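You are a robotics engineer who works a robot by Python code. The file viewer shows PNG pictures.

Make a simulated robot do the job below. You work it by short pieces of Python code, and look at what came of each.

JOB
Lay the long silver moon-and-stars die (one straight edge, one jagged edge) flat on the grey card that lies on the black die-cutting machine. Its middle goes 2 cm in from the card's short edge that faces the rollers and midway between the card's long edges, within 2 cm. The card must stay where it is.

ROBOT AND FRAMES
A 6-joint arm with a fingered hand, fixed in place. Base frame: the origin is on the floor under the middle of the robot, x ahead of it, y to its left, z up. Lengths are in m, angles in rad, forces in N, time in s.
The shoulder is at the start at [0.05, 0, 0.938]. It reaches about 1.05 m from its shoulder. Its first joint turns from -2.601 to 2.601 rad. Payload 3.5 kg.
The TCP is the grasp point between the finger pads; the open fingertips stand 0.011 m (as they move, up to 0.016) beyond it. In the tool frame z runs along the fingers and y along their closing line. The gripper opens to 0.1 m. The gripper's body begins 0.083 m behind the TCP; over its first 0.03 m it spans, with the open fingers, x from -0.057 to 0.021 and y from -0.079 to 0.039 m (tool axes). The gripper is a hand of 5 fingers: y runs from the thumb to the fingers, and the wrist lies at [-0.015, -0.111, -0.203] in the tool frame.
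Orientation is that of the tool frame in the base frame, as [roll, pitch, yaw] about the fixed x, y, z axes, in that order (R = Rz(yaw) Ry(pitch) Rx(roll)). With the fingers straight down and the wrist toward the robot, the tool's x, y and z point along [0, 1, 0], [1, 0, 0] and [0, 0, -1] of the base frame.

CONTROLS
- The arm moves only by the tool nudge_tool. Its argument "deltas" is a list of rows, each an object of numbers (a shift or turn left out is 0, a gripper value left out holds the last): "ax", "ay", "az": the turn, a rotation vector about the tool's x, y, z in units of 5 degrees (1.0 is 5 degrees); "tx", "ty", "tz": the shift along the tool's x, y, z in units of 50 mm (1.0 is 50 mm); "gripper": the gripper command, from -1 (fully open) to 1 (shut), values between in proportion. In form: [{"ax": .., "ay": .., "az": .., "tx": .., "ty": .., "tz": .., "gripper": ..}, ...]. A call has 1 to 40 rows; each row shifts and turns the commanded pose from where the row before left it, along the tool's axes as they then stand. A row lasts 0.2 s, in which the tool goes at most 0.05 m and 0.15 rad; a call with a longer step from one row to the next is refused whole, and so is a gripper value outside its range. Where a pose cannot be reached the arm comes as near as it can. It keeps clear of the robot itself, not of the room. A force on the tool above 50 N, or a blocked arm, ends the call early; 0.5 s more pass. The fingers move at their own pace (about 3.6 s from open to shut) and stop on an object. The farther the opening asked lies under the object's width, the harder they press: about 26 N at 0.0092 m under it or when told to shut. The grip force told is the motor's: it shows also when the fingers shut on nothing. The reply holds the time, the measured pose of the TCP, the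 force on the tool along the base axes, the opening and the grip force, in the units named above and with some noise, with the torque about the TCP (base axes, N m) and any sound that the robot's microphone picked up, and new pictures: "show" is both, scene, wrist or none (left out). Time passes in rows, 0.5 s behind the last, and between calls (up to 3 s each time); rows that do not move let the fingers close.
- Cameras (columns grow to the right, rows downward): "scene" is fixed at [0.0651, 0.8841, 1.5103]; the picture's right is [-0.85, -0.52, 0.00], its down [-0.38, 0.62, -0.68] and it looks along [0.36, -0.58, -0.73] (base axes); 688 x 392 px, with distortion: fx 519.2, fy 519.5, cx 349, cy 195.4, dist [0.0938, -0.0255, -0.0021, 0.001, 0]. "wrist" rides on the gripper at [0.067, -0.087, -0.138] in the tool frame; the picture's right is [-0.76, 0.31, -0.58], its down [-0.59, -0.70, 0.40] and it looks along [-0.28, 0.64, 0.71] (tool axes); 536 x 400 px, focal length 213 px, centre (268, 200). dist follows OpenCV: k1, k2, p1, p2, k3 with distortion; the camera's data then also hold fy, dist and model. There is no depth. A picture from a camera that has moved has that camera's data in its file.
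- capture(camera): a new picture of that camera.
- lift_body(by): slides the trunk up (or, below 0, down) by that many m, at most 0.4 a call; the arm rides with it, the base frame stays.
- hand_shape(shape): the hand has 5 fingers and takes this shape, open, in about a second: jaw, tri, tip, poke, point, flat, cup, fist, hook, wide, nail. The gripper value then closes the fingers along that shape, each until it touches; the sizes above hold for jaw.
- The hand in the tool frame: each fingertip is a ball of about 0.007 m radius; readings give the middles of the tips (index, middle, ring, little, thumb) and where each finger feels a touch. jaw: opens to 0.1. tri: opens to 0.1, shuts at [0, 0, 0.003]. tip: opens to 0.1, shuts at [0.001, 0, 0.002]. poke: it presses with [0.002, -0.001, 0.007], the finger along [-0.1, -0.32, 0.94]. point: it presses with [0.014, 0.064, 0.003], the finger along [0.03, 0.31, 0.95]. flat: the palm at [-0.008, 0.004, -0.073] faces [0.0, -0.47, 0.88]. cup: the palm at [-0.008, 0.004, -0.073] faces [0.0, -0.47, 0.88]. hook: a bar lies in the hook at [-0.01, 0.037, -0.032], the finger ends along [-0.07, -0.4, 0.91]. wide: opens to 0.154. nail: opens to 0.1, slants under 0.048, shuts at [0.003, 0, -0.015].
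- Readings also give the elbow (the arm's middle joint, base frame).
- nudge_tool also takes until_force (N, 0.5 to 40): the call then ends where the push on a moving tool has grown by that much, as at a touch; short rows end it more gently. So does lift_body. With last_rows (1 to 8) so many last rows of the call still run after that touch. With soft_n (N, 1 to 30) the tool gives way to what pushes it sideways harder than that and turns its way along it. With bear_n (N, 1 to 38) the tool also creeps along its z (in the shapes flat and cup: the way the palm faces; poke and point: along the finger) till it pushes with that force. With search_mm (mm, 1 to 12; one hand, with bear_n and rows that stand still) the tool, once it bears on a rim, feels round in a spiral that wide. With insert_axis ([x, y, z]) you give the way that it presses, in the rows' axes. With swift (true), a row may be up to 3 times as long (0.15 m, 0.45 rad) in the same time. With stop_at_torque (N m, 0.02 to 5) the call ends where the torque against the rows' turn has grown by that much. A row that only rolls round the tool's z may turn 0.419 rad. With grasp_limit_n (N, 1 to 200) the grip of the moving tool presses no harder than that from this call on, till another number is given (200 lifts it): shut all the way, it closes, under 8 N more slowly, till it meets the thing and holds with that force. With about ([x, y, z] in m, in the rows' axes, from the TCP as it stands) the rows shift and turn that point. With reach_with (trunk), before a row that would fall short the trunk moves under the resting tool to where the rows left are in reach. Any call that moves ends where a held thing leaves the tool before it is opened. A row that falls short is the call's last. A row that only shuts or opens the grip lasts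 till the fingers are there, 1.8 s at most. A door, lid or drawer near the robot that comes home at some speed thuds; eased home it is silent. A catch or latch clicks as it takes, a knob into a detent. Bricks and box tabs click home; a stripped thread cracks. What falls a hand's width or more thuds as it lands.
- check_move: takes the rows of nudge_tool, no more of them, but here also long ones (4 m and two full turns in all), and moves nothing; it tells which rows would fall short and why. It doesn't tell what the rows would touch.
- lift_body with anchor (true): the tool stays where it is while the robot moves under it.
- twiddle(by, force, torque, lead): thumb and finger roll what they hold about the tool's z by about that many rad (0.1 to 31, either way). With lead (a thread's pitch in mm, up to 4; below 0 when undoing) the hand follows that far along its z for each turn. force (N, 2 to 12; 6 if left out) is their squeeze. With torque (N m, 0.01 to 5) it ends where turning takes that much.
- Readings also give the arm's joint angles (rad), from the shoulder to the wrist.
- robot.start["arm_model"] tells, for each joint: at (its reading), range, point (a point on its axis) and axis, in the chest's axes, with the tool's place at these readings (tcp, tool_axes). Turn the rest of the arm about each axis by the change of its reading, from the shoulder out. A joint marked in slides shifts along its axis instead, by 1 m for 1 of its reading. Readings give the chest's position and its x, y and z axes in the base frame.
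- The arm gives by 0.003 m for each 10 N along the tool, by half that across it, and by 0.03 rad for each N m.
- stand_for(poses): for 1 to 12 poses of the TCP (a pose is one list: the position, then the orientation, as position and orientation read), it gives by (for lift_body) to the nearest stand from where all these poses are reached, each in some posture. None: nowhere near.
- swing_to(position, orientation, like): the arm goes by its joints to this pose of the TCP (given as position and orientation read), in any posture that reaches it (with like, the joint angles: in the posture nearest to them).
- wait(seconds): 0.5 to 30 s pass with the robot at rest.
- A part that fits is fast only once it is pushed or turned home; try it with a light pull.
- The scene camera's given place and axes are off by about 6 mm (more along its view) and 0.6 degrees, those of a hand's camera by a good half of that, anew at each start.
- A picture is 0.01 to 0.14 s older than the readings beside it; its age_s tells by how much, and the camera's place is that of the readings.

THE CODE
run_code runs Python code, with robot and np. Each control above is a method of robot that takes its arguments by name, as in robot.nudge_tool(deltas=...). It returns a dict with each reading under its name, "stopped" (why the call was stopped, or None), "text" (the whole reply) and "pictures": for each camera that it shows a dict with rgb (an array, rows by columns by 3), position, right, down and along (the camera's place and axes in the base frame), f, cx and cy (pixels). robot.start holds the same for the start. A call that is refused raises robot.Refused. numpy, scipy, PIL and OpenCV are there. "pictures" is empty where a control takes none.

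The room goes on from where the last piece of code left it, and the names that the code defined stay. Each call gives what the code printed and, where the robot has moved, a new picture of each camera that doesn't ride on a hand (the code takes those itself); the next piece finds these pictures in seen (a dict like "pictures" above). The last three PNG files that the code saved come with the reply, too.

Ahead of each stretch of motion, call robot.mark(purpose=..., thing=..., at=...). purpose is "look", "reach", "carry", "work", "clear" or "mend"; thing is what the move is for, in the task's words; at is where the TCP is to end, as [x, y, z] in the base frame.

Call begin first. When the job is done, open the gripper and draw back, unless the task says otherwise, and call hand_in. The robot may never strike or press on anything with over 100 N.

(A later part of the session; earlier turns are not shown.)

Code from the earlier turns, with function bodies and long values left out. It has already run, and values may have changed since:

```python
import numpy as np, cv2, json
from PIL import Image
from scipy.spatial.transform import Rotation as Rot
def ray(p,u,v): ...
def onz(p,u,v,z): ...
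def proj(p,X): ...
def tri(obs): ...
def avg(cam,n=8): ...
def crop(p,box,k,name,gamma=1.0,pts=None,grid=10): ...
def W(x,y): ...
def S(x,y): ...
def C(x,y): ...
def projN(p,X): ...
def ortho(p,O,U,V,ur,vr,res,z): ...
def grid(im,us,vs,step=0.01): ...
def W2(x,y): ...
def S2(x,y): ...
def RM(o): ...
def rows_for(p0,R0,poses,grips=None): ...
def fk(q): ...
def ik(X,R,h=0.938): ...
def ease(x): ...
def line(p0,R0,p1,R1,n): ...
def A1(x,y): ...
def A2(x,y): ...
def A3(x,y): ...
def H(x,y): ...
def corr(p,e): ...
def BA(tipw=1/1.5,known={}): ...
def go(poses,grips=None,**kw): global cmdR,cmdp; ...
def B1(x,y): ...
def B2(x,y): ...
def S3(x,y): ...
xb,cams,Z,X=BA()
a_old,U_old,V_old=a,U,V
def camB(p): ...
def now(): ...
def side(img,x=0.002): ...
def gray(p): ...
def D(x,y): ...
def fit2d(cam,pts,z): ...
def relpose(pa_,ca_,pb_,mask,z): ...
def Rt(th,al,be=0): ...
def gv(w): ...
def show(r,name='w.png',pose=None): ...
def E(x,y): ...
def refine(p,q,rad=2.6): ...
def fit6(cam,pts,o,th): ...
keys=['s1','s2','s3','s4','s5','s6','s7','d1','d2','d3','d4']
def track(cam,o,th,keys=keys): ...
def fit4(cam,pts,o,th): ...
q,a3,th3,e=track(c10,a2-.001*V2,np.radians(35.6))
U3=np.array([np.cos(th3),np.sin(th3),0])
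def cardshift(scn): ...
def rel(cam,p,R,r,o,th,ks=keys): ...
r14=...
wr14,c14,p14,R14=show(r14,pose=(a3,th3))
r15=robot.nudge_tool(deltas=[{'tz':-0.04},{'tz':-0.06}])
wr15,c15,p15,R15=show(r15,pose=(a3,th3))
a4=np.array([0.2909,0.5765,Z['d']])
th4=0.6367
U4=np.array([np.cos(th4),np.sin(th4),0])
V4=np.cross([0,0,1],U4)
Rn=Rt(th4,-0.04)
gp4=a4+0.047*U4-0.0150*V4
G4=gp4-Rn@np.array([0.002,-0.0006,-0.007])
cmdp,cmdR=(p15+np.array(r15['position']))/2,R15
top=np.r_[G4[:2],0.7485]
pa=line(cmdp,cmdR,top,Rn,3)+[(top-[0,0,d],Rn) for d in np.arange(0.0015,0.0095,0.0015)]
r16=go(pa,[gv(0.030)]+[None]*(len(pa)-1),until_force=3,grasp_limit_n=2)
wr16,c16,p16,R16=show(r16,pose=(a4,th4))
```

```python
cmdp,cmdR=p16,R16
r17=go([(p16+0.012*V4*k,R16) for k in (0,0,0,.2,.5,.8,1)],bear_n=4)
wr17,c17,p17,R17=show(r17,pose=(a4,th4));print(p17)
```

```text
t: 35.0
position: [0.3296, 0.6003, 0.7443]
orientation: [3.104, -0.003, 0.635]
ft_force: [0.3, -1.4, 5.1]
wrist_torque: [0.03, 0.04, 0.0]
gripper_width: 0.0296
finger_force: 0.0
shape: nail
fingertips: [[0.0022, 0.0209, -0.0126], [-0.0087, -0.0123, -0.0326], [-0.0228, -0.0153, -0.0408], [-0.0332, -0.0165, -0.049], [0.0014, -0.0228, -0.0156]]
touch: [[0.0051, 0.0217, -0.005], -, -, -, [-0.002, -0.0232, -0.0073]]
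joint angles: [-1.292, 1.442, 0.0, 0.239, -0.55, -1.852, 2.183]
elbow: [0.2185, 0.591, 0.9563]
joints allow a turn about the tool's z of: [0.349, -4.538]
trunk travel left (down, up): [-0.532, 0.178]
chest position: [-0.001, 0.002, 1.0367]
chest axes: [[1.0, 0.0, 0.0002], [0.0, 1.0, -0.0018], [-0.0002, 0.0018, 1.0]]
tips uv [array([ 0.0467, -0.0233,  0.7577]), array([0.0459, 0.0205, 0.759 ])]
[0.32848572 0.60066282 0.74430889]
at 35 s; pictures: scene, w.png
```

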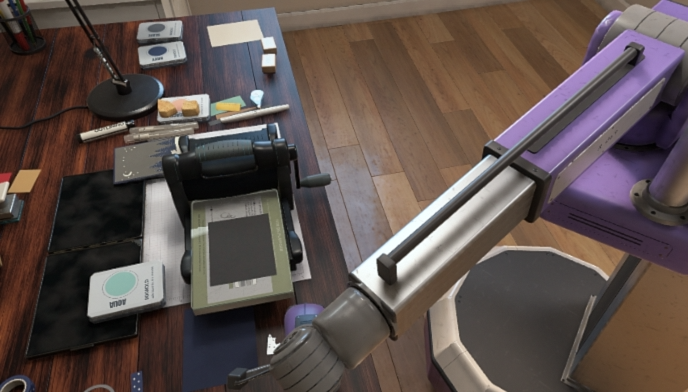

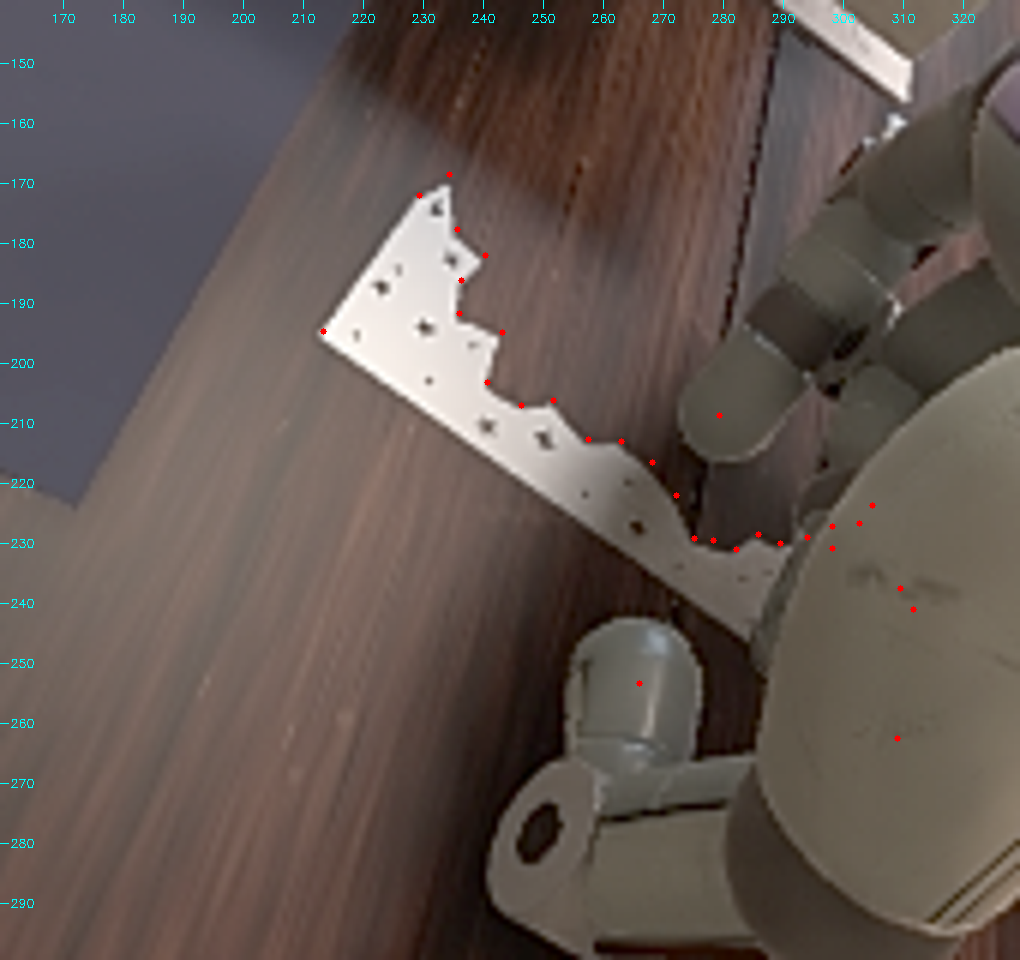

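```python
a5,th5=rel(c17,p17,R17,r17,a4+0.001*V4,th4,keys[:7])
i1,us,vs=ortho(cams['s'],a_old,U_old,V_old,(-.06,.16),(-.06,.16),.0004,Z['t'])
i2,_,_=ortho(cams['w1'],a_old,U_old,V_old,(-.06,.16),(-.06,.16),.0004,Z['t'])
i3,_,_=ortho(cams['w2'],a_old,U_old,V_old,(-.06,.16),(-.06,.16),.0004,Z['t'])
Image.fromarray(np.hstack([grid((255*(i/255.)**.6).astype(np.uint8),us,vs,.02) for i in (i1,i2,i3)])).save('o.png')
print('die in old frame',(a5-a_old)@U_old,(a5-a_old)@V_old,np.degrees(th5))
def F7(x,y): return (180+x/7-.5,190+y/7-.5)
pc=onz(cams['s'],*F7(794,750),Z['b']);pf=onz(cams['s'],*F7(103,880),Z['b'])
U5=np.array([np.cos(th5),np.sin(th5),0]);V5=np.cross([0,0,1],U5)
print([np.round([(x-a5)@U5,(x-a5)@V5],4) for x in (pc,pf,p17)])
```

```text
die [0.2906 0.5764 0.7504 0.6379] 0.2
   tip 0 [ 47.  -23.4   7.3]
   tip 4 [46.3 20.3  8.6]
   touch [ 49.9 -24.5  -0.3]
   touch [42.9 20.4  0.3]
die in old frame 0.04329386765860336 0.06456527886881606 36.5384402228143
[array([ 0.0545, -0.0749]), array([ 0.2049, -0.0557]), array([ 0.0446, -0.004 ])]
at 35 s; pictures: o.png
```

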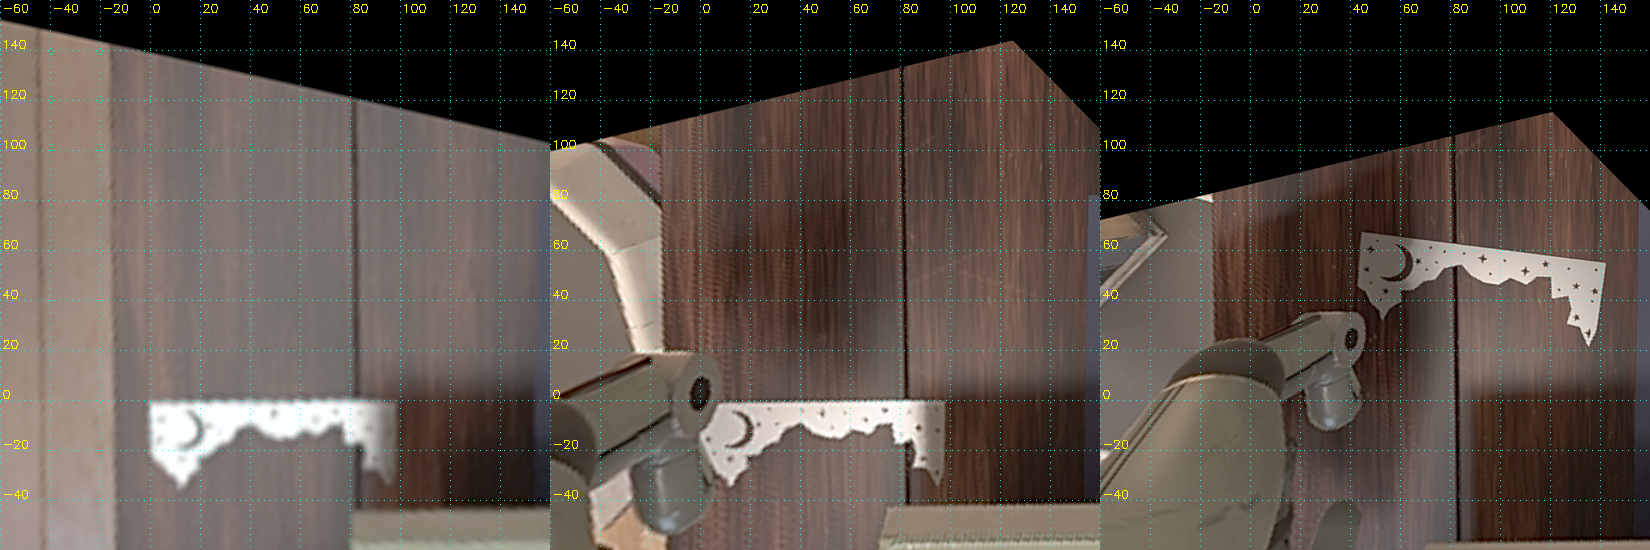

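```python
a5=np.array([0.2905,0.5768,Z['d']])
Ut=np.array([np.cos(np.radians(45)),np.sin(np.radians(45)),0]);Vt=np.cross([0,0,1],Ut);edge=a_old-0.015*U_old+0.06*V_old
yw=th5+np.radians(13)
Rd=Rt(yw,0.12)
press=a5+0.054*U5-0.007*V5
idx=np.array([0.002,0.022,0.008])
Gp=press-Rd@idx;print(Gp)
robot.mark(purpose='mend',thing='long silver moon-and-stars die',at=[float(x) for x in Gp])
cmdp,cmdR=p17,R17
hi=Gp+[0,0,0.014]
pa=[(p17+[0,0,0.006],R17)]+line(p17+[0,0,0.009],R17,hi,Rd,5)
r18=go(pa)
r18=robot.hand_shape(shape='tip');print(r18['text'])
cmdp,cmdR=np.array(r18['position']),RM(r18['orientation'])
r19=go(line(cmdp,cmdR,Gp+[0,0,0.006],Rd,12),[gv(0.030)]+[None]*11,grasp_limit_n=10)
wr19,c19,p19,R19=show(r19,pose=(a5,th5));print(p19)
rel(c19,p19,R19,r19,a5,th5,keys[:7])
```

```text
[0.32086688 0.61535614 0.76212928]
t: 36.7
position: [0.3219, 0.6151, 0.7737]
orientation: [-3.021, 0.003, 0.863]
ft_force: [0.1, 0.1, -0.4]
wrist_torque: [0.0, -0.03, 0.02]
gripper_width: 0.0308
finger_force: 0.0
shape: nail
fingertips: [[0.0018, 0.0229, -0.0137], [-0.0087, -0.0123, -0.0326], [-0.0228, -0.0153, -0.0408], [-0.0332, -0.0165, -0.049], [0.0019, -0.0233, -0.0152]]
joint angles: [-1.279, 1.504, 0.0, 0.208, -0.478, -1.716, 1.965]
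elbow: [0.2158, 0.5633, 0.9979]
joints allow a turn about the tool's z of: [0.698, -4.363]
trunk travel left (down, up): [-0.532, 0.178]
chest position: [-0.0009, 0.0025, 1.0367]
chest axes: [[1.0, 0.0, 0.0001], [0.0, 1.0, -0.0022], [-0.0001, 0.0022, 1.0]]
t: 37.6
position: [0.3219, 0.615, 0.7734]
orientation: [-3.021, 0.003, 0.863]
ft_force: [0.0, 0.7, 0.4]
wrist_torque: [-0.03, -0.01, -0.02]
gripper_width: 0.0981
finger_force: 0.0
shape: tip
fingertips: [[0.0012, 0.0543, -0.0006], [-0.0087, -0.0123, -0.0326], [-0.0228, -0.0153, -0.0408], [-0.0332, -0.0165, -0.049], [0.0017, -0.0555, 0.0032]]
joint angles: [-1.279, 1.504, 0.0, 0.208, -0.478, -1.716, 1.967]
elbow: [0.2158, 0.5633, 0.9979]
trunk travel left (down, up): [-0.532, 0.178]
chest position: [-0.0009, 0.0025, 1.0367]
chest axes: [[1.0, 0.0, 0.0001], [0.0, 1.0, -0.0022], [-0.0001, 0.0022, 1.0]]
t: 41.6
position: [0.3212, 0.6161, 0.768]
orientation: [-3.023, -0.003, 0.863]
ft_force: [-0.6, -0.5, 0.1]
wrist_torque: [-0.01, -0.01, 0.02]
gripper_width: 0.0299
finger_force: 0.0
shape: tip
fingertips: [[-0.0001, 0.0222, 0.0043], [-0.0086, -0.0129, -0.0325], [-0.0239, -0.0164, -0.0415], [-0.0332, -0.0165, -0.049], [0.0001, -0.023, 0.0034]]
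joint angles: [-1.281, 1.494, 0.0, 0.208, -0.482, -1.705, 1.976]
elbow: [0.2163, 0.562, 0.9905]
joints allow a turn about the tool's z of: [0.698, -4.363]
trunk travel left (down, up): [-0.532, 0.178]
chest position: [-0.0009, 0.0025, 1.0367]
chest axes: [[1.0, 0.0, 0.0001], [0.0, 1.0, -0.0022], [-0.0001, 0.0022, 1.0]]
tips uv [array([ 0.0526, -0.0078,  0.7624]), array([0.0426, 0.0358, 0.7687])]
[0.32105098 0.61584102 0.7693236 ]
die [0.2914 0.5765 0.7556 0.6648] 2.54
   tip 0 [51.8 -8.5  6.8]
   tip 4 [43.1 35.4 13.1]
at 42 s; pictures: scene, w.png
```

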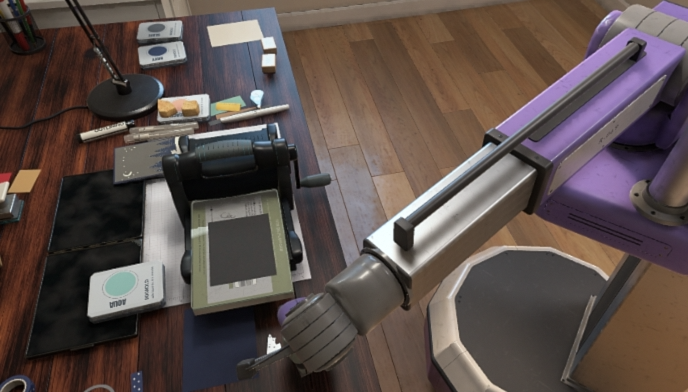

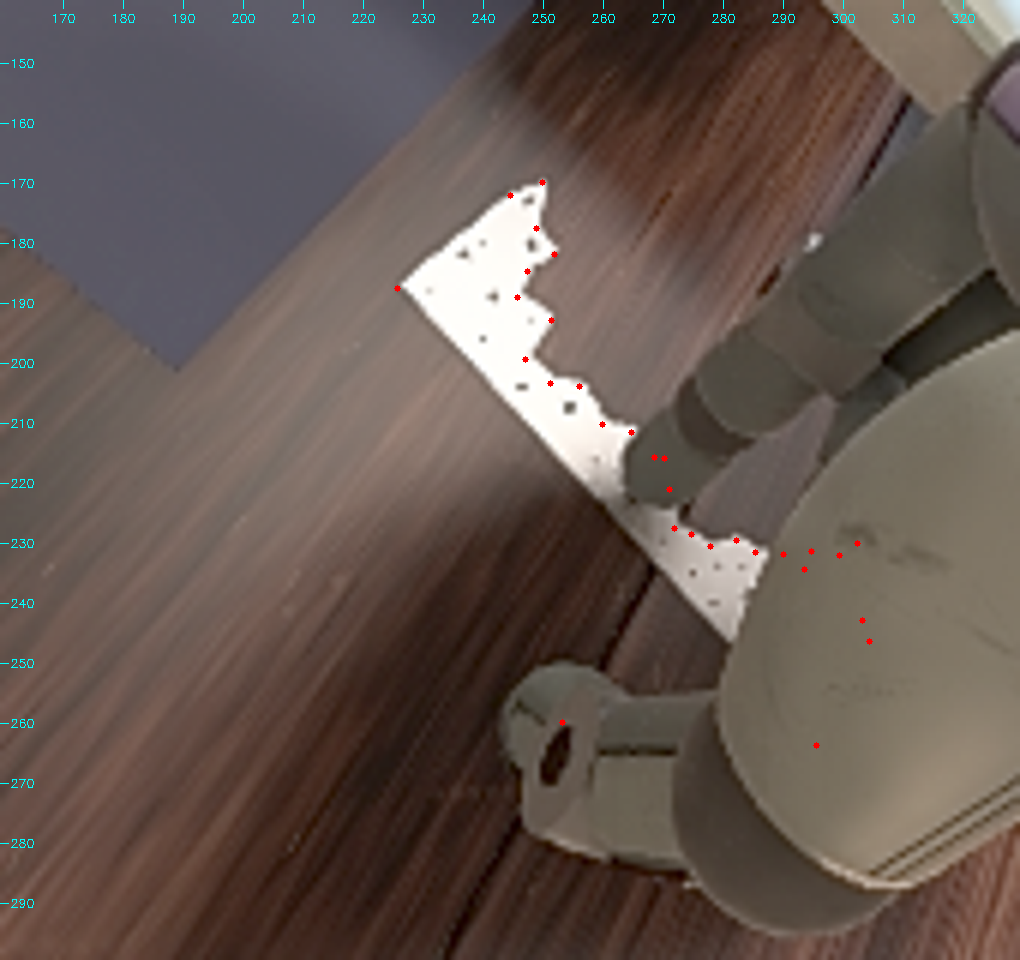

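```python
cmdp,cmdR=p19,R19
r20=go([(p19-[0,0,d],R19) for d in np.arange(0.0015,0.0095,0.0015)],until_force=2)
wr20,c20,p20,R20=show(r20,pose=(a5,th5));print(p20)
if r20.get('touch') and r20['touch'][0]: print(R20@(np.array(r20['touch'][0])-r20['fingertips'][0]),p20+R20@np.array(r20['touch'][0]))
```

```text
t: 43.1
position: [0.3211, 0.6156, 0.7657]
orientation: [-3.023, -0.003, 0.863]
ft_force: [-0.1, -0.1, 1.1]
wrist_torque: [0.0, -0.02, -0.02]
gripper_width: 0.03
finger_force: 0.1
shape: tip
fingertips: [[-0.0001, 0.0222, 0.0043], [-0.0086, -0.0129, -0.0325], [-0.0239, -0.0164, -0.0415], [-0.0332, -0.0165, -0.049], [0.0001, -0.023, 0.0034]]
touch: [[0.0036, 0.0265, 0.0107], -, -, -, -]
joint angles: [-1.281, 1.489, 0.0, 0.208, -0.483, -1.7, 1.977]
elbow: [0.2186, 0.5604, 0.9876]
joints allow a turn about the tool's z of: [0.698, -4.363]
trunk travel left (down, up): [-0.532, 0.178]
chest position: [-0.0009, 0.0025, 1.0366]
chest axes: [[1.0, 0.0, 0.0001], [0.0, 1.0, -0.0022], [-0.0001, 0.0022, 1.0]]
stopped in row 5: the force on the tool changed by as much as was asked; the commanded pose now lies on the row's line, as far along as the tool got
tips uv [array([ 0.0518, -0.0098,  0.7595]), array([0.0419, 0.0339, 0.7657])]
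[0.32156933 0.61380068 0.76635792]
[ 0.00508916  0.00054202 -0.00685176] [0.34299519 0.60029868 0.75263464]
at 43 s; pictures: scene, w.png
```

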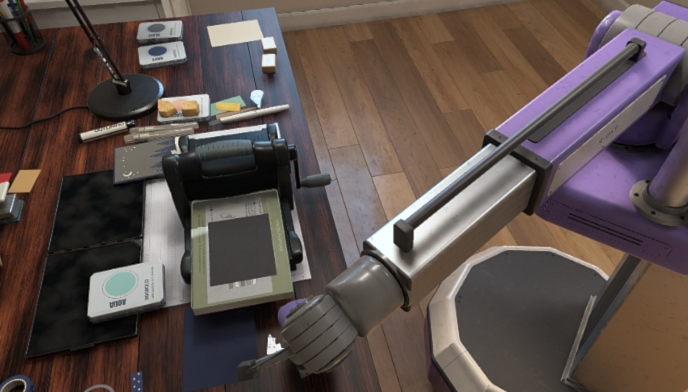

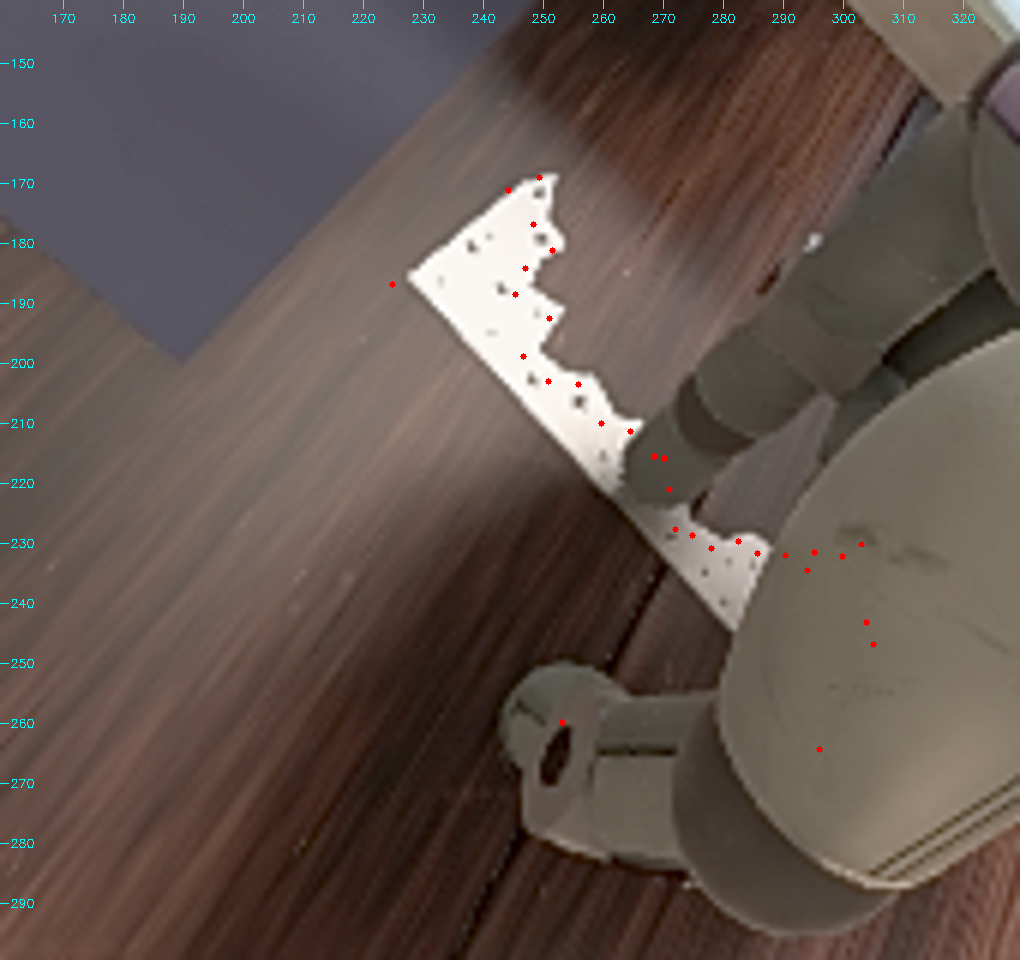

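```python
cmdp,cmdR=p20,R20
tipc=np.array(r20['fingertips'][0]);B0=p20+R20@tipc
pa=[]
for k in (.25,.5,.75,1):
    Q=R20@Rot.from_rotvec([0.3*k,0,0]).as_matrix();pa.append((B0-Q@tipc,Q))
pe,Q=pa[-1]
pa+=[(pe-Ut*d,Q) for d in (0.002,0.006,0.012,0.019,0.026,0.033,0.039,0.043,0.045)]
ck=robot.check_move(deltas=rows_for(cmdp,cmdR,pa+[(pe-0.095*Ut,Q)]))['text'];print(ck)
if ck.startswith('every row'):
    robot.mark(purpose='work',thing='long silver moon-and-stars die',at=[float(x) for x in pe-0.091*Ut])
    r21=go(pa,bear_n=3)
    wr21,c21,p21,R21=show(r21,pose=(a5-0.045*Ut,th5));print(p21)
    if r21.get('touch') and r21['touch'][0]: print(R21@(np.array(r21['touch'][0])-r21['fingertips'][0]))
```

```text
every row is in reach
fingertips at the last pose, as now bent (base frame): [[0.271, 0.534, 0.758], [0.252, 0.538, 0.805], [0.243, 0.526, 0.815], [0.239, 0.517, 0.822], [0.24, 0.56, 0.778]]
t: 46.3
position: [0.2929, 0.5825, 0.7717]
orientation: [-2.726, -0.001, 0.863]
ft_force: [1.2, 1.1, 3.8]
wrist_torque: [-0.08, -0.13, 0.01]
gripper_width: 0.0301
finger_force: 0.1
shape: tip
fingertips: [[-0.0001, 0.0222, 0.0043], [-0.0086, -0.0129, -0.0325], [-0.0239, -0.0164, -0.0415], [-0.0332, -0.0165, -0.049], [0.0001, -0.023, 0.0034]]
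touch: [[0.0018, 0.0268, 0.01], -, -, -, -]
joint angles: [-1.213, 1.515, 0.0, 0.141, -0.216, -1.592, 1.925]
elbow: [0.2334, 0.4863, 1.0045]
joints allow a turn about the tool's z of: [1.047, -4.363]
trunk travel left (down, up): [-0.532, 0.178]
chest position: [-0.0009, 0.002, 1.0367]
chest axes: [[1.0, -0.0001, 0.0001], [0.0001, 1.0, -0.0018], [-0.0001, 0.0018, 1.0]]
tips uv [array([ 0.0533, -0.0097,  0.7597]), array([0.0443, 0.0303, 0.7787])]
[0.29324961 0.58105478 0.77253013]
[ 0.00269933  0.00020547 -0.00706622]
at 46 s; pictures: scene, w.png
```

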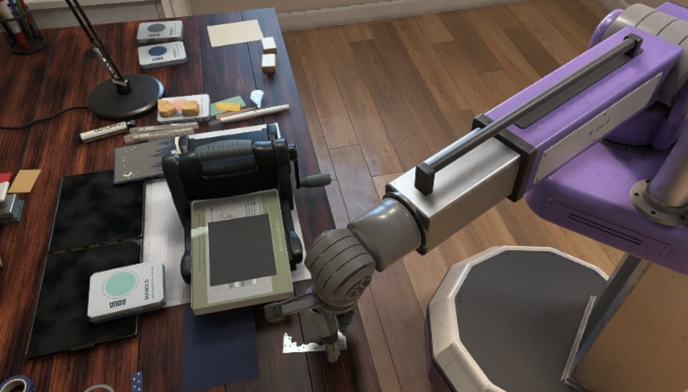

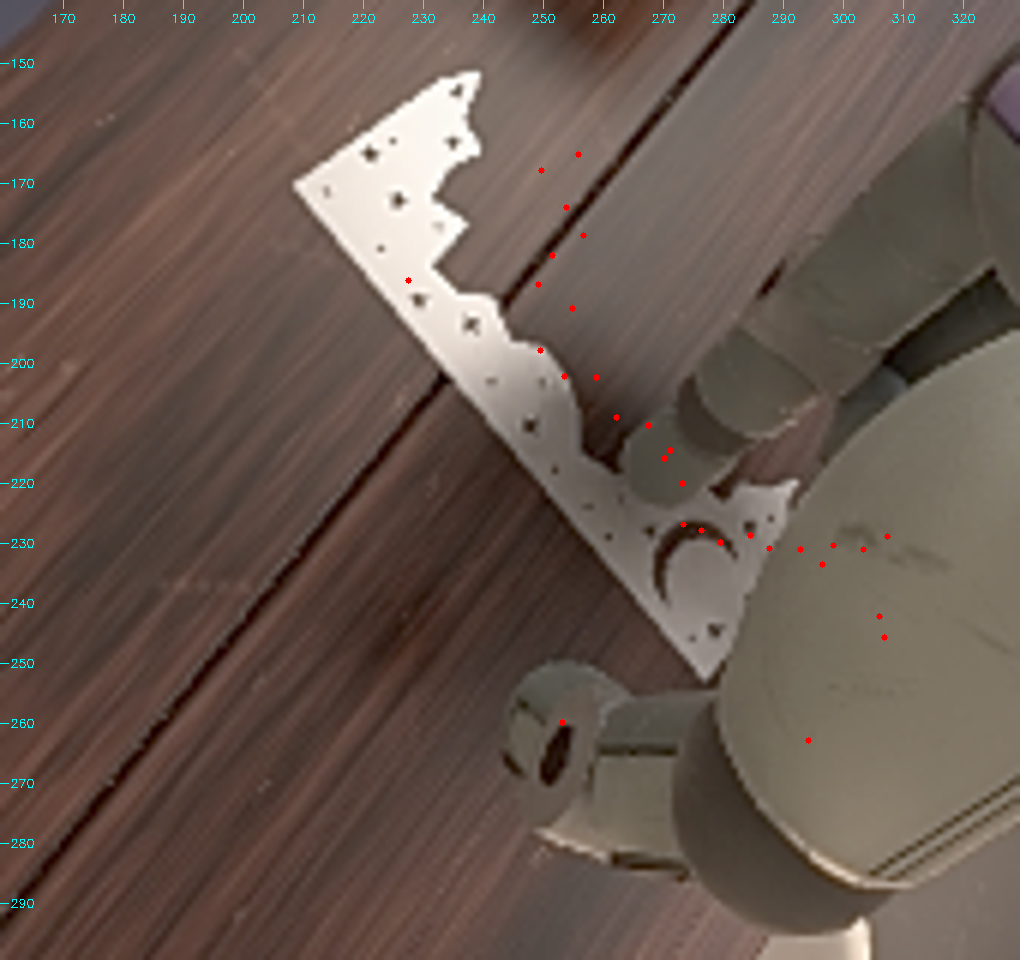

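```python
def diepose(cam,q):
    q={k:refine(cam,v) for k,v in q.items()}
    o,th,e=fit2d(cam,q,Z['d']);x,e4=fit4(cam,q,o,th);x6,e6=fit6(cam,q,o,th)
    print('flat',o.round(4),round(np.degrees(th),2),round(e,5),'| z free',x.round(4),round(e4,2),'| 6dof',x6[:3].round(4),np.degrees(x6[3:]).round(1),round(e6,2))
    return o,th,x
def inhand(x,p,R,r):
    Rd_=Rot.from_euler('z',x[3]).as_matrix()
    for i in (0,4): print('   tip',i,(1000*Rd_.T@(p+R@np.array(r['fingertips'][i])-x[:3])).round(1))
    for tt in r.get('touch') or []:
        if tt: print('   touch',(1000*Rd_.T@(p+R@np.array(tt,float)-x[:3])).round(1))
a6,th6,x=diepose(c21,dict(s1=E(457,90),s2=E(453,142),s3=E(370,153),s4=E(398,200),s5=E(419,300),s6=E(471,324),s7=E(530,426),s8=E(650,531),s9=E(749,527),s11=E(715,630)))
inhand(x,p21,R21,r21)
print('moved',(a6-a5)@Ut,(a6-a5)@Vt,'depth',(a6-edge)@Ut)
sc21=avg('scene');crop(sc21,(270,300,370,380),12,'s.png',0.7)
crop(wr21,(240,185,305,250),16,'w.png',0.55)
print(cardshift(sc21))
```

```text
flat [0.2714 0.5624 0.7516] 34.92 0.00103 | z free [0.2714 0.5626 0.7524 0.61  ] 0.94 | 6dof [0.2714 0.5624 0.7518] [ 1.4 -2.4 35.6] 0.57
   tip 0 [ 33.1 -15.5   7.2]
   tip 4 [23.  24.3 26.2]
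   touch [ 35.4 -16.8   0.2]
moved -0.023685749179162992 0.0033002706610890564 depth 0.034470286586359665
[[-0.4099999964237213, 0.07000000029802322], [-0.11999999731779099, 0.9100000262260437], [-2.180000066757202, 1.2999999523162842], [-2.2300000190734863, 0.49000000953674316], [-1.7699999809265137, 0.009999999776482582], [-2.069999933242798, 1.6399999856948853]]
at 46 s; pictures: s.png, w.png
```

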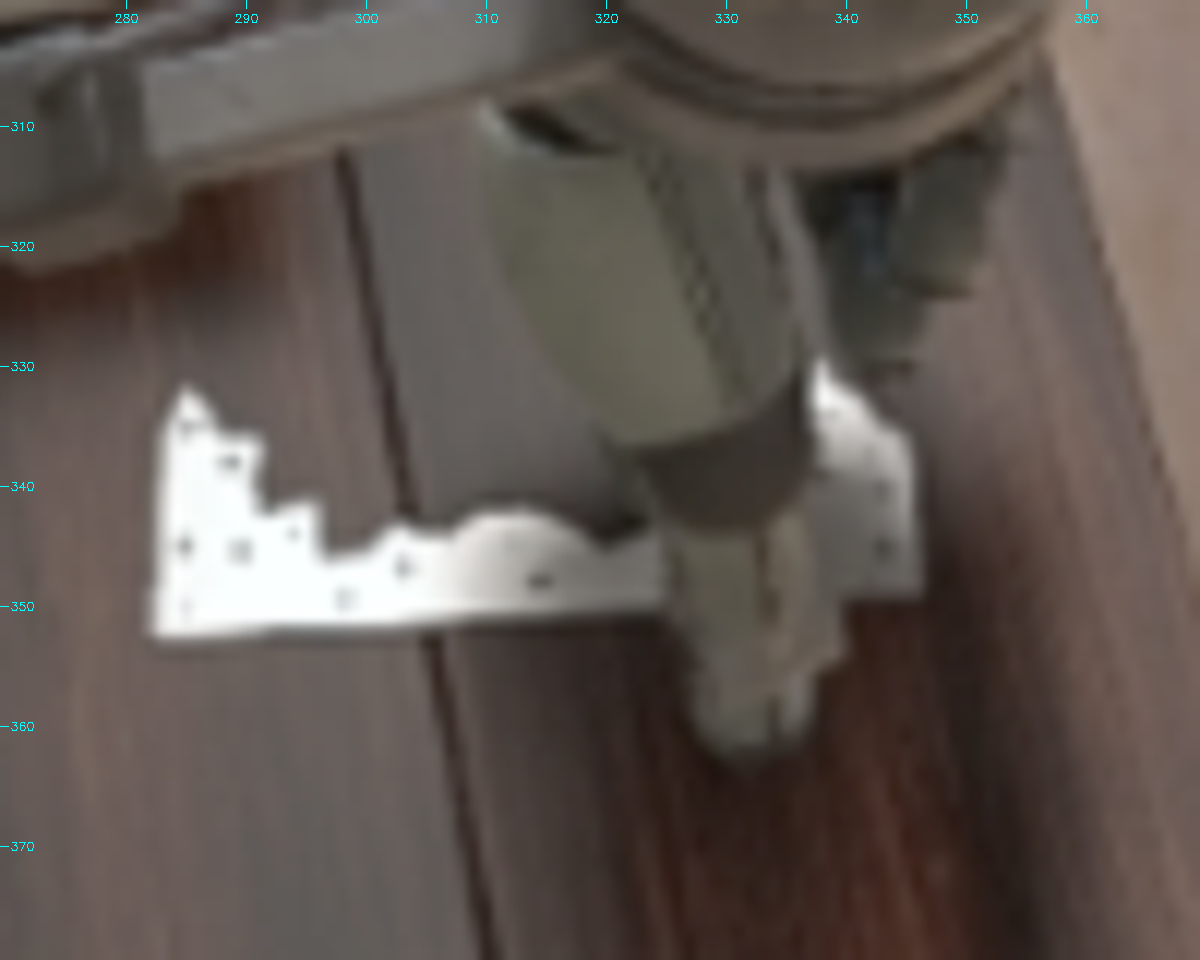

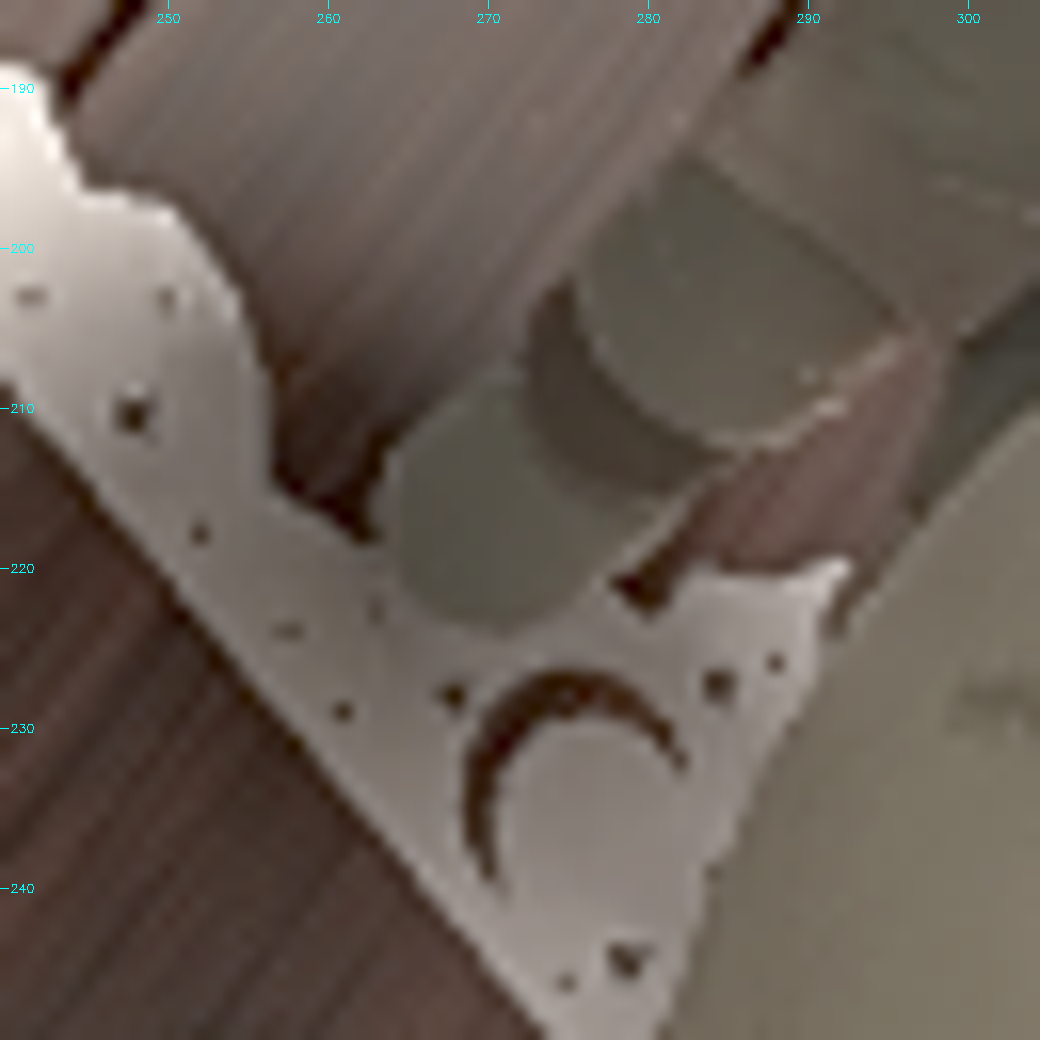

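```python
cmdp,cmdR=p21,R21
r22=go([(p21-Ut*d,R21) for d in (0.002,0.006,0.012,0.019,0.026,0.033,0.040,0.045,0.048,0.050)],bear_n=2)
wr22,c22,p22,R22=show(r22,pose=(a6-0.05*Ut,th6));print(p22)
sc22=avg('scene');crop(sc22,(295,295,395,375),12,'s.png',0.7,pts=[proj(cams['s'],np.r_[(edge+Vt*k)[:2],Z['t']]) for k in np.arange(-.06,.06,.01)])
```

```text
t: 48.8
position: [0.2574, 0.5451, 0.7694]
orientation: [-2.726, 0.002, 0.863]
ft_force: [0.1, -0.3, 2.1]
wrist_torque: [-0.06, -0.07, 0.04]
gripper_width: 0.0311
finger_force: 0.2
shape: tip
fingertips: [[-0.0001, 0.0222, 0.0043], [-0.0086, -0.0129, -0.0325], [-0.0239, -0.0164, -0.0415], [-0.0332, -0.0165, -0.049], [0.0001, -0.023, 0.0034]]
touch: [[0.0009, 0.0276, 0.0114], -, -, -, -]
joint angles: [-1.248, 1.511, 0.0, 0.096, -0.211, -1.597, 1.96]
elbow: [0.2012, 0.452, 1.0073]
joints allow a turn about the tool's z of: [1.047, -0.873]
trunk travel left (down, up): [-0.532, 0.178]
chest position: [-0.001, 0.0021, 1.0367]
chest axes: [[1.0, 0.0, 0.0002], [0.0, 1.0, -0.0018], [-0.0002, 0.0018, 1.0]]
tips uv [array([ 0.032 , -0.0139,  0.7605]), array([0.0219, 0.0258, 0.7796])]
[0.25622547 0.54603512 0.77344828]
at 49 s; pictures: scene, w.png, s.png
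```

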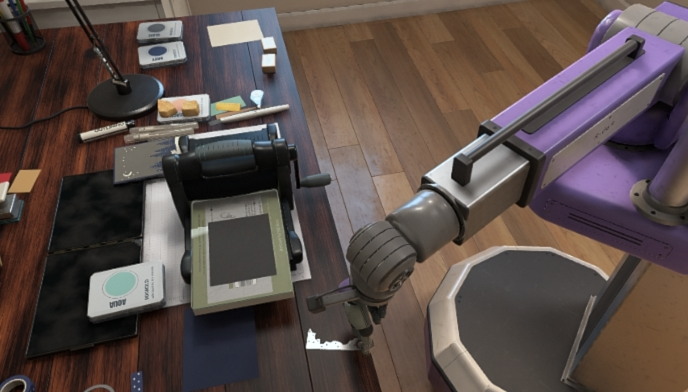

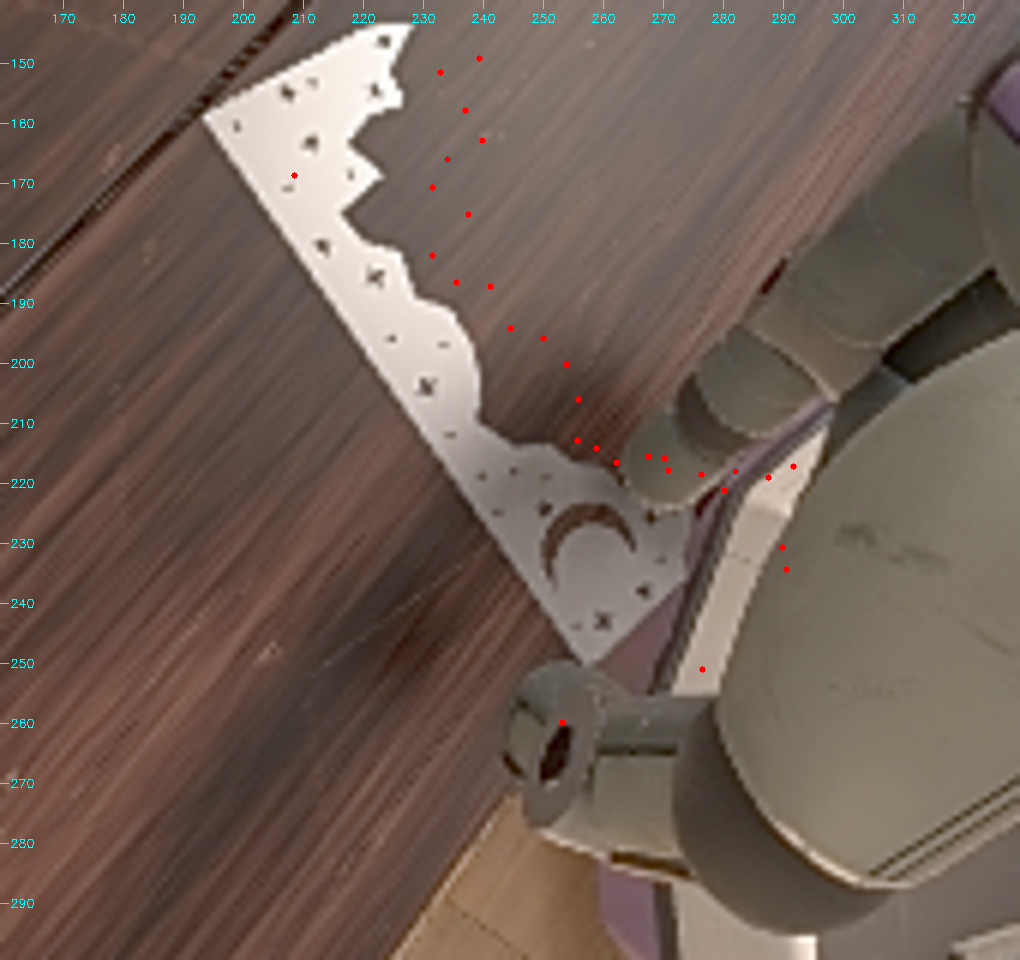

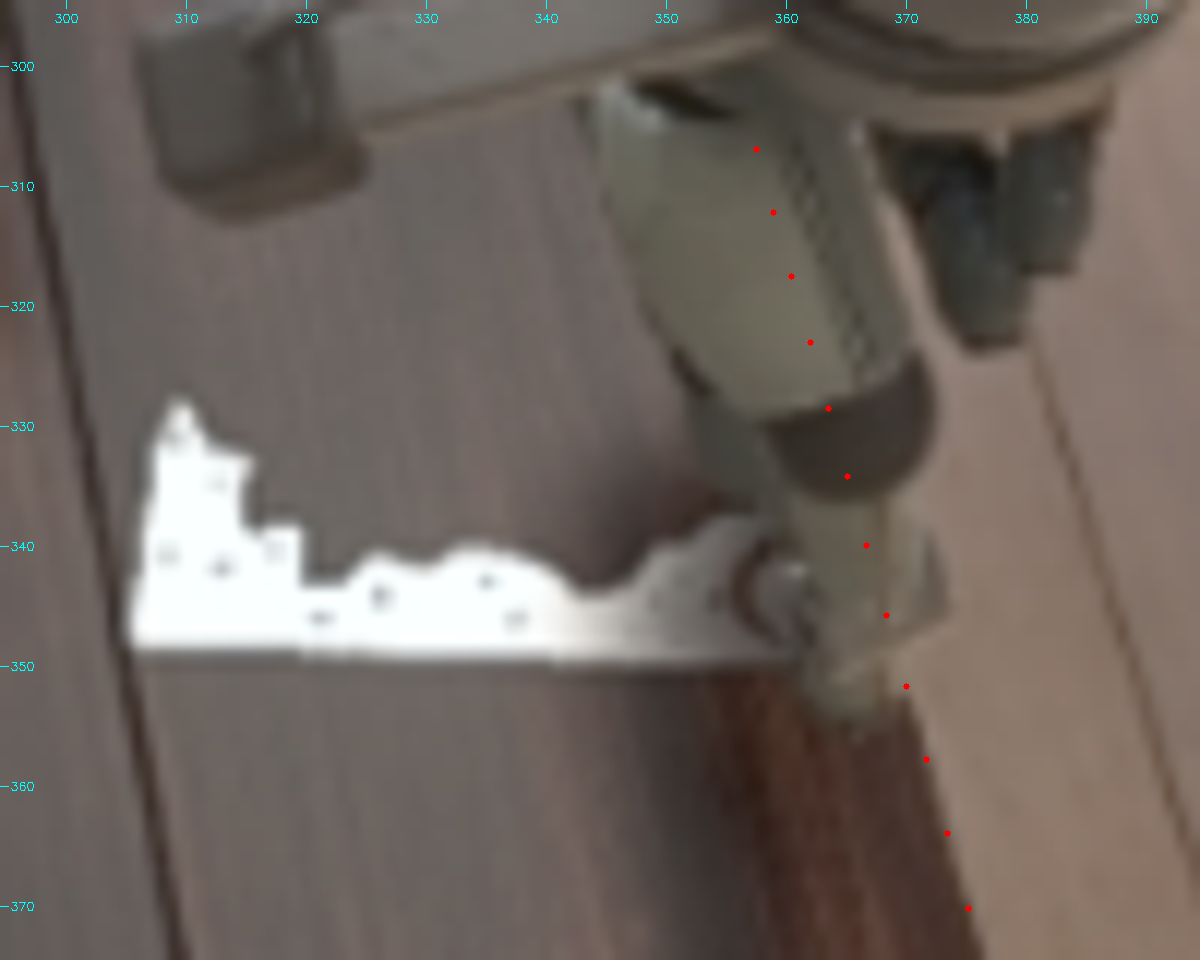

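```python
a7,th7,x=diepose(c22,dict(s1=E(384,41),s2=E(375,90),s3=E(287,93),s4=E(310,142),s5=E(322,246),s6=E(375,276),s7=E(427,387),s10=E(643,590),s9=E(651,517),s11=E(603,621)))
inhand(x,p22,R22,r22)
print('moved',(a7-a6)@Ut,(a7-a6)@Vt,'depth',(a7-edge)@Ut)
for q in ((505,802),(450,875),(392,955),(590,665),(690,520)): print((onz(c22,*E(*q),Z['t'])-edge)@Ut)
def S4(x,y): return (295+x/12-.5,295+y/12-.5)
o,th,e=fit2d(cams['s'],dict(far=S4(128,649),tip=S4(181,397),s4=S4(222,568),s5=S4(321,617),s6=S4(381,595),s7=S4(515,619)),Z['d']);print(o,np.degrees(th),e,(o-edge)@Ut)
```

```text
flat [0.2393 0.5465 0.7516] 29.46 0.0004 | z free [0.2392 0.5469 0.753  0.5142] 0.26 | 6dof [0.2392 0.547  0.7534] [ 1.6 -0.1 29.5] 0.2
   tip 0 [ 20.7 -26.6   7.5]
   tip 4 [ 6.8 11.9 26.6]
   touch [ 22.3 -28.2  -1.2]
moved -0.03390226422752775 0.011492669825792034 depth 0.0005680223588319233
-0.0012457355737080374
-0.0007308142249117243
-0.00047476680208159884
0.00019730970224471095
0.0004367608976301646
[0.2399921  0.54619851 0.75155315] 29.811364611097627 0.001235619044149261 0.0008030323867907503
at 49 s; pictures: none, as the robot has not moved
```

```python
U7=np.array([np.cos(th7),np.sin(th7),0]);V7=np.cross([0,0,1],U7)
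Rp=Rt(th7+np.radians(13),0.415)
nailc=np.array([-0.0037,0.027,0.011])
tp=a7+0.104*U7-0.0105*V7;tp[2]=Z['t'];Gq=tp-Rp@nailc;print(Gq)
cmdp,cmdR=(p22+np.array(r22['position']))/2,R22
s0=cmdp+[0,0,0.006];e0=Gq+[0,0,0.005]
n=7
pa=[(s0,R22)]+[(q+[0,0,0.005*np.sin(np.pi*(i+1)/n)],Q) for i,(q,Q) in enumerate(line(s0,R22,e0,Rp,n))]
for pt in ([0.02,0.04,-0.04],[0.022,0.042,-0.06],[0.022,0.042,-0.083]):
    w_=Gq+Rp@np.array(pt);print('to platform corner',((w_-pc)@Ut).round(3),((w_-pc)@Vt).round(3),w_[2].round(3))
ck=robot.check_move(deltas=rows_for(cmdp,cmdR,pa))['text'];print(ck)
if ck.startswith('every row'):
    robot.mark(purpose='reach',thing='long silver moon-and-stars die',at=[float(x) for x in Gq])
    r23=go(pa)
    r23=go([(e0-[0,0,d],Rp) for d in np.arange(0.0015,0.011,0.0015)],until_force=2)
    wr23,c23,p23,R23=show(r23,pose=(a7,th7));print(p23)
    crop(wr23,(220,170,370,320),7,'w.png',0.6)
```

```text
[0.32407636 0.60600458 0.77150555]
to platform corner 0.019 0.025 0.792
to platform corner 0.02 0.015 0.809
to platform corner 0.02 0.006 0.831
every row is in reach
fingertips at the last pose, as now bent (base frame): [[0.336, 0.593, 0.763], [0.319, 0.599, 0.81], [0.308, 0.588, 0.819], [0.303, 0.58, 0.827], [0.309, 0.623, 0.782]]
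t: 50.8
position: [0.3243, 0.6066, 0.7759]
orientation: [-2.725, 0.0, 0.745]
ft_force: [-0.4, 0.6, -0.6]
wrist_torque: [0.02, 0.01, 0.04]
gripper_width: 0.0286
finger_force: 0.0
shape: tip
fingertips: [[-0.0001, 0.0222, 0.0043], [-0.0086, -0.0129, -0.0325], [-0.0239, -0.0164, -0.0415], [-0.0332, -0.0165, -0.049], [0.0001, -0.023, 0.0034]]
joint angles: [-1.182, 1.525, 0.0, 0.178, -0.208, -1.621, 2.007]
elbow: [0.2612, 0.5172, 1.0131]
joints allow a turn about the tool's z of: [1.047, -4.712]
trunk travel left (down, up): [-0.532, 0.178]
chest position: [-0.0008, 0.0024, 1.0367]
chest axes: [[1.0, 0.0, 0.0], [0.0, 1.0, -0.0021], [0.0, 0.0021, 1.0]]
t: 52.4
position: [0.3242, 0.6071, 0.7708]
orientation: [-2.726, -0.002, 0.745]
ft_force: [-0.5, 0.7, 1.3]
wrist_torque: [-0.01, -0.01, -0.01]
gripper_width: 0.03
finger_force: 0.1
shape: tip
fingertips: [[-0.0001, 0.0222, 0.0043], [-0.0086, -0.0129, -0.0325], [-0.0239, -0.0164, -0.0415], [-0.0332, -0.0165, -0.049], [0.0001, -0.023, 0.0034]]
touch: [[0.0023, 0.0262, 0.0114], -, -, -, -]
joint angles: [-1.182, 1.518, 0.0, 0.178, -0.208, -1.613, 2.011]
elbow: [0.2609, 0.5186, 1.0062]
joints allow a turn about the tool's z of: [1.047, -4.712]
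trunk travel left (down, up): [-0.532, 0.178]
chest position: [-0.0008, 0.0023, 1.0366]
chest axes: [[1.0, 0.0001, 0.0], [-0.0001, 1.0, -0.0021], [0.0, 0.0021, 1.0]]
stopped in row 6: the force on the tool changed by as much as was asked; the commanded pose now lies on the row's line, as far along as the tool got
tips uv [array([ 0.1079, -0.008 ,  0.7592]), array([0.0987, 0.032 , 0.7782])]
[0.32466739 0.60638785 0.77206366]
at 52 s; pictures: scene, w.png
```

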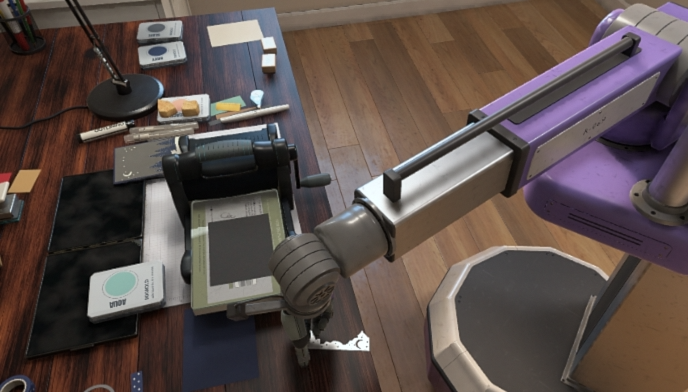

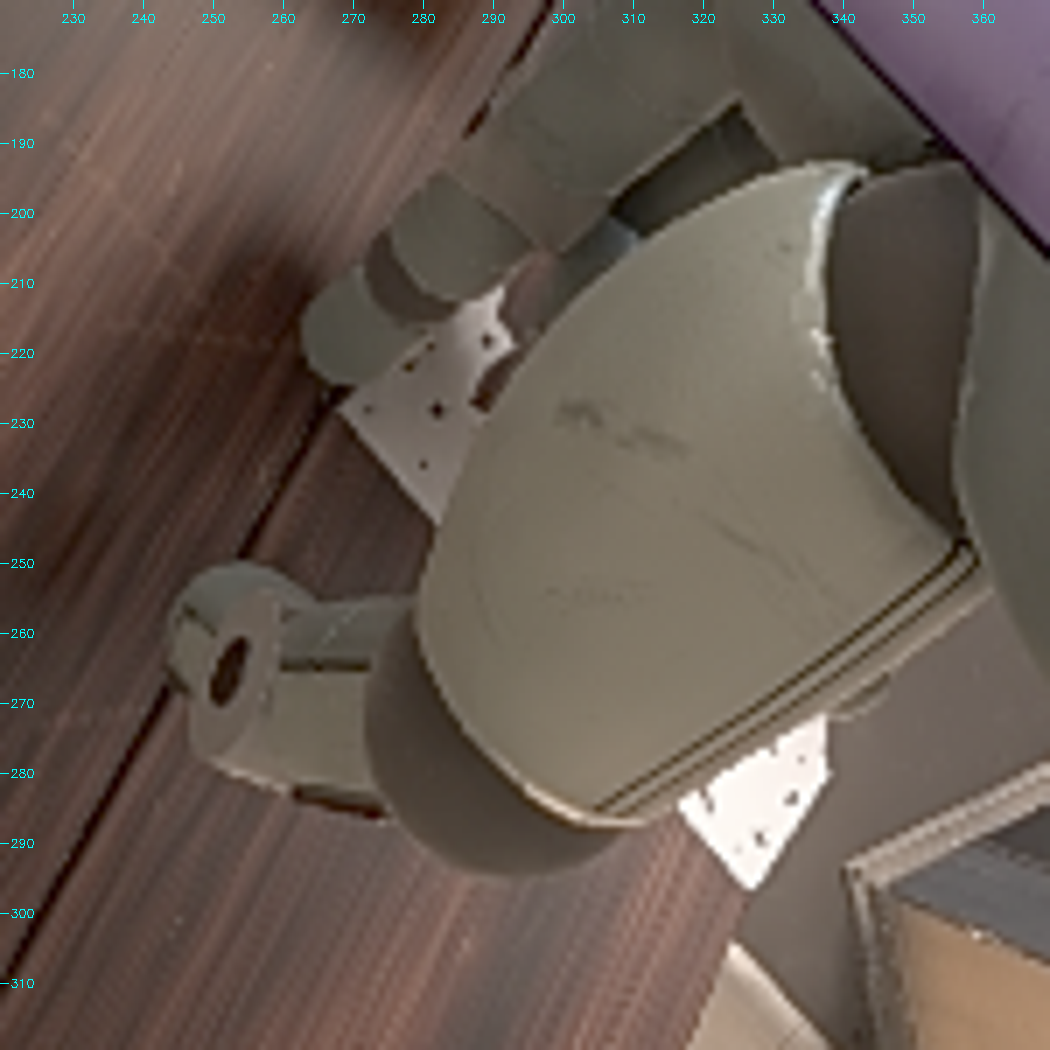

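```python
cmdp,cmdR=p23,R23
robot.mark(purpose='work',thing='long silver moon-and-stars die',at=[float(x) for x in p23-0.037*U7])
r24=go([(p23-U7*d,R23) for d in (0.002,0.005,0.009,0.014,0.019,0.024,0.029,0.033,0.0355,0.037)],bear_n=2)
wr24,c24,p24,R24=show(r24,pose=(a7-0.0305*U7,th7));print(p24)
crop(wr24,(220,170,370,320),7,'w.png',0.6)
sc24=avg('scene');crop(sc24,(305,295,405,375),12,'s.png',0.7,pts=[proj(cams['s'],np.r_[(edge+Vt*k)[:2],Z['t']]) for k in np.arange(-.06,.06,.01)])
print(cardshift(sc24))
```

```text
t: 54.8
position: [0.2917, 0.5889, 0.7713]
orientation: [-2.726, -0.004, 0.744]
ft_force: [0.3, 0.8, 2.7]
wrist_torque: [-0.05, -0.05, 0.03]
gripper_width: 0.0321
finger_force: 0.1
shape: tip
fingertips: [[0.0005, 0.0229, 0.0036], [-0.0086, -0.0129, -0.0325], [-0.0239, -0.0164, -0.0415], [-0.0332, -0.0165, -0.049], [0.0001, -0.023, 0.0034]]
touch: [[-0.0003, 0.0275, 0.0117], -, -, -, -]
joint angles: [-1.218, 1.517, 0.0, 0.15, -0.206, -1.618, 2.047]
elbow: [0.2307, 0.4956, 1.0085]
joints allow a turn about the tool's z of: [1.047, -4.712]
trunk travel left (down, up): [-0.532, 0.178]
chest position: [-0.0009, 0.0022, 1.0367]
chest axes: [[1.0, 0.0, 0.0001], [0.0, 1.0, -0.0019], [-0.0001, 0.0019, 1.0]]
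tips uv [array([ 0.1024, -0.0087,  0.7582]), array([0.0924, 0.032 , 0.7768])]
[0.29259769 0.58828467 0.7706993 ]
[[-0.4099999964237213, 0.05999999865889549], [-0.11999999731779099, 0.9100000262260437], [-2.1700000762939453, 1.309999942779541], [-2.240000009536743, 0.49000000953674316], [-1.7599999904632568, 0.009999999776482582], [-2.059999942779541, 1.6200000047683716]]
at 55 s; pictures: scene, w.png, s.png
```

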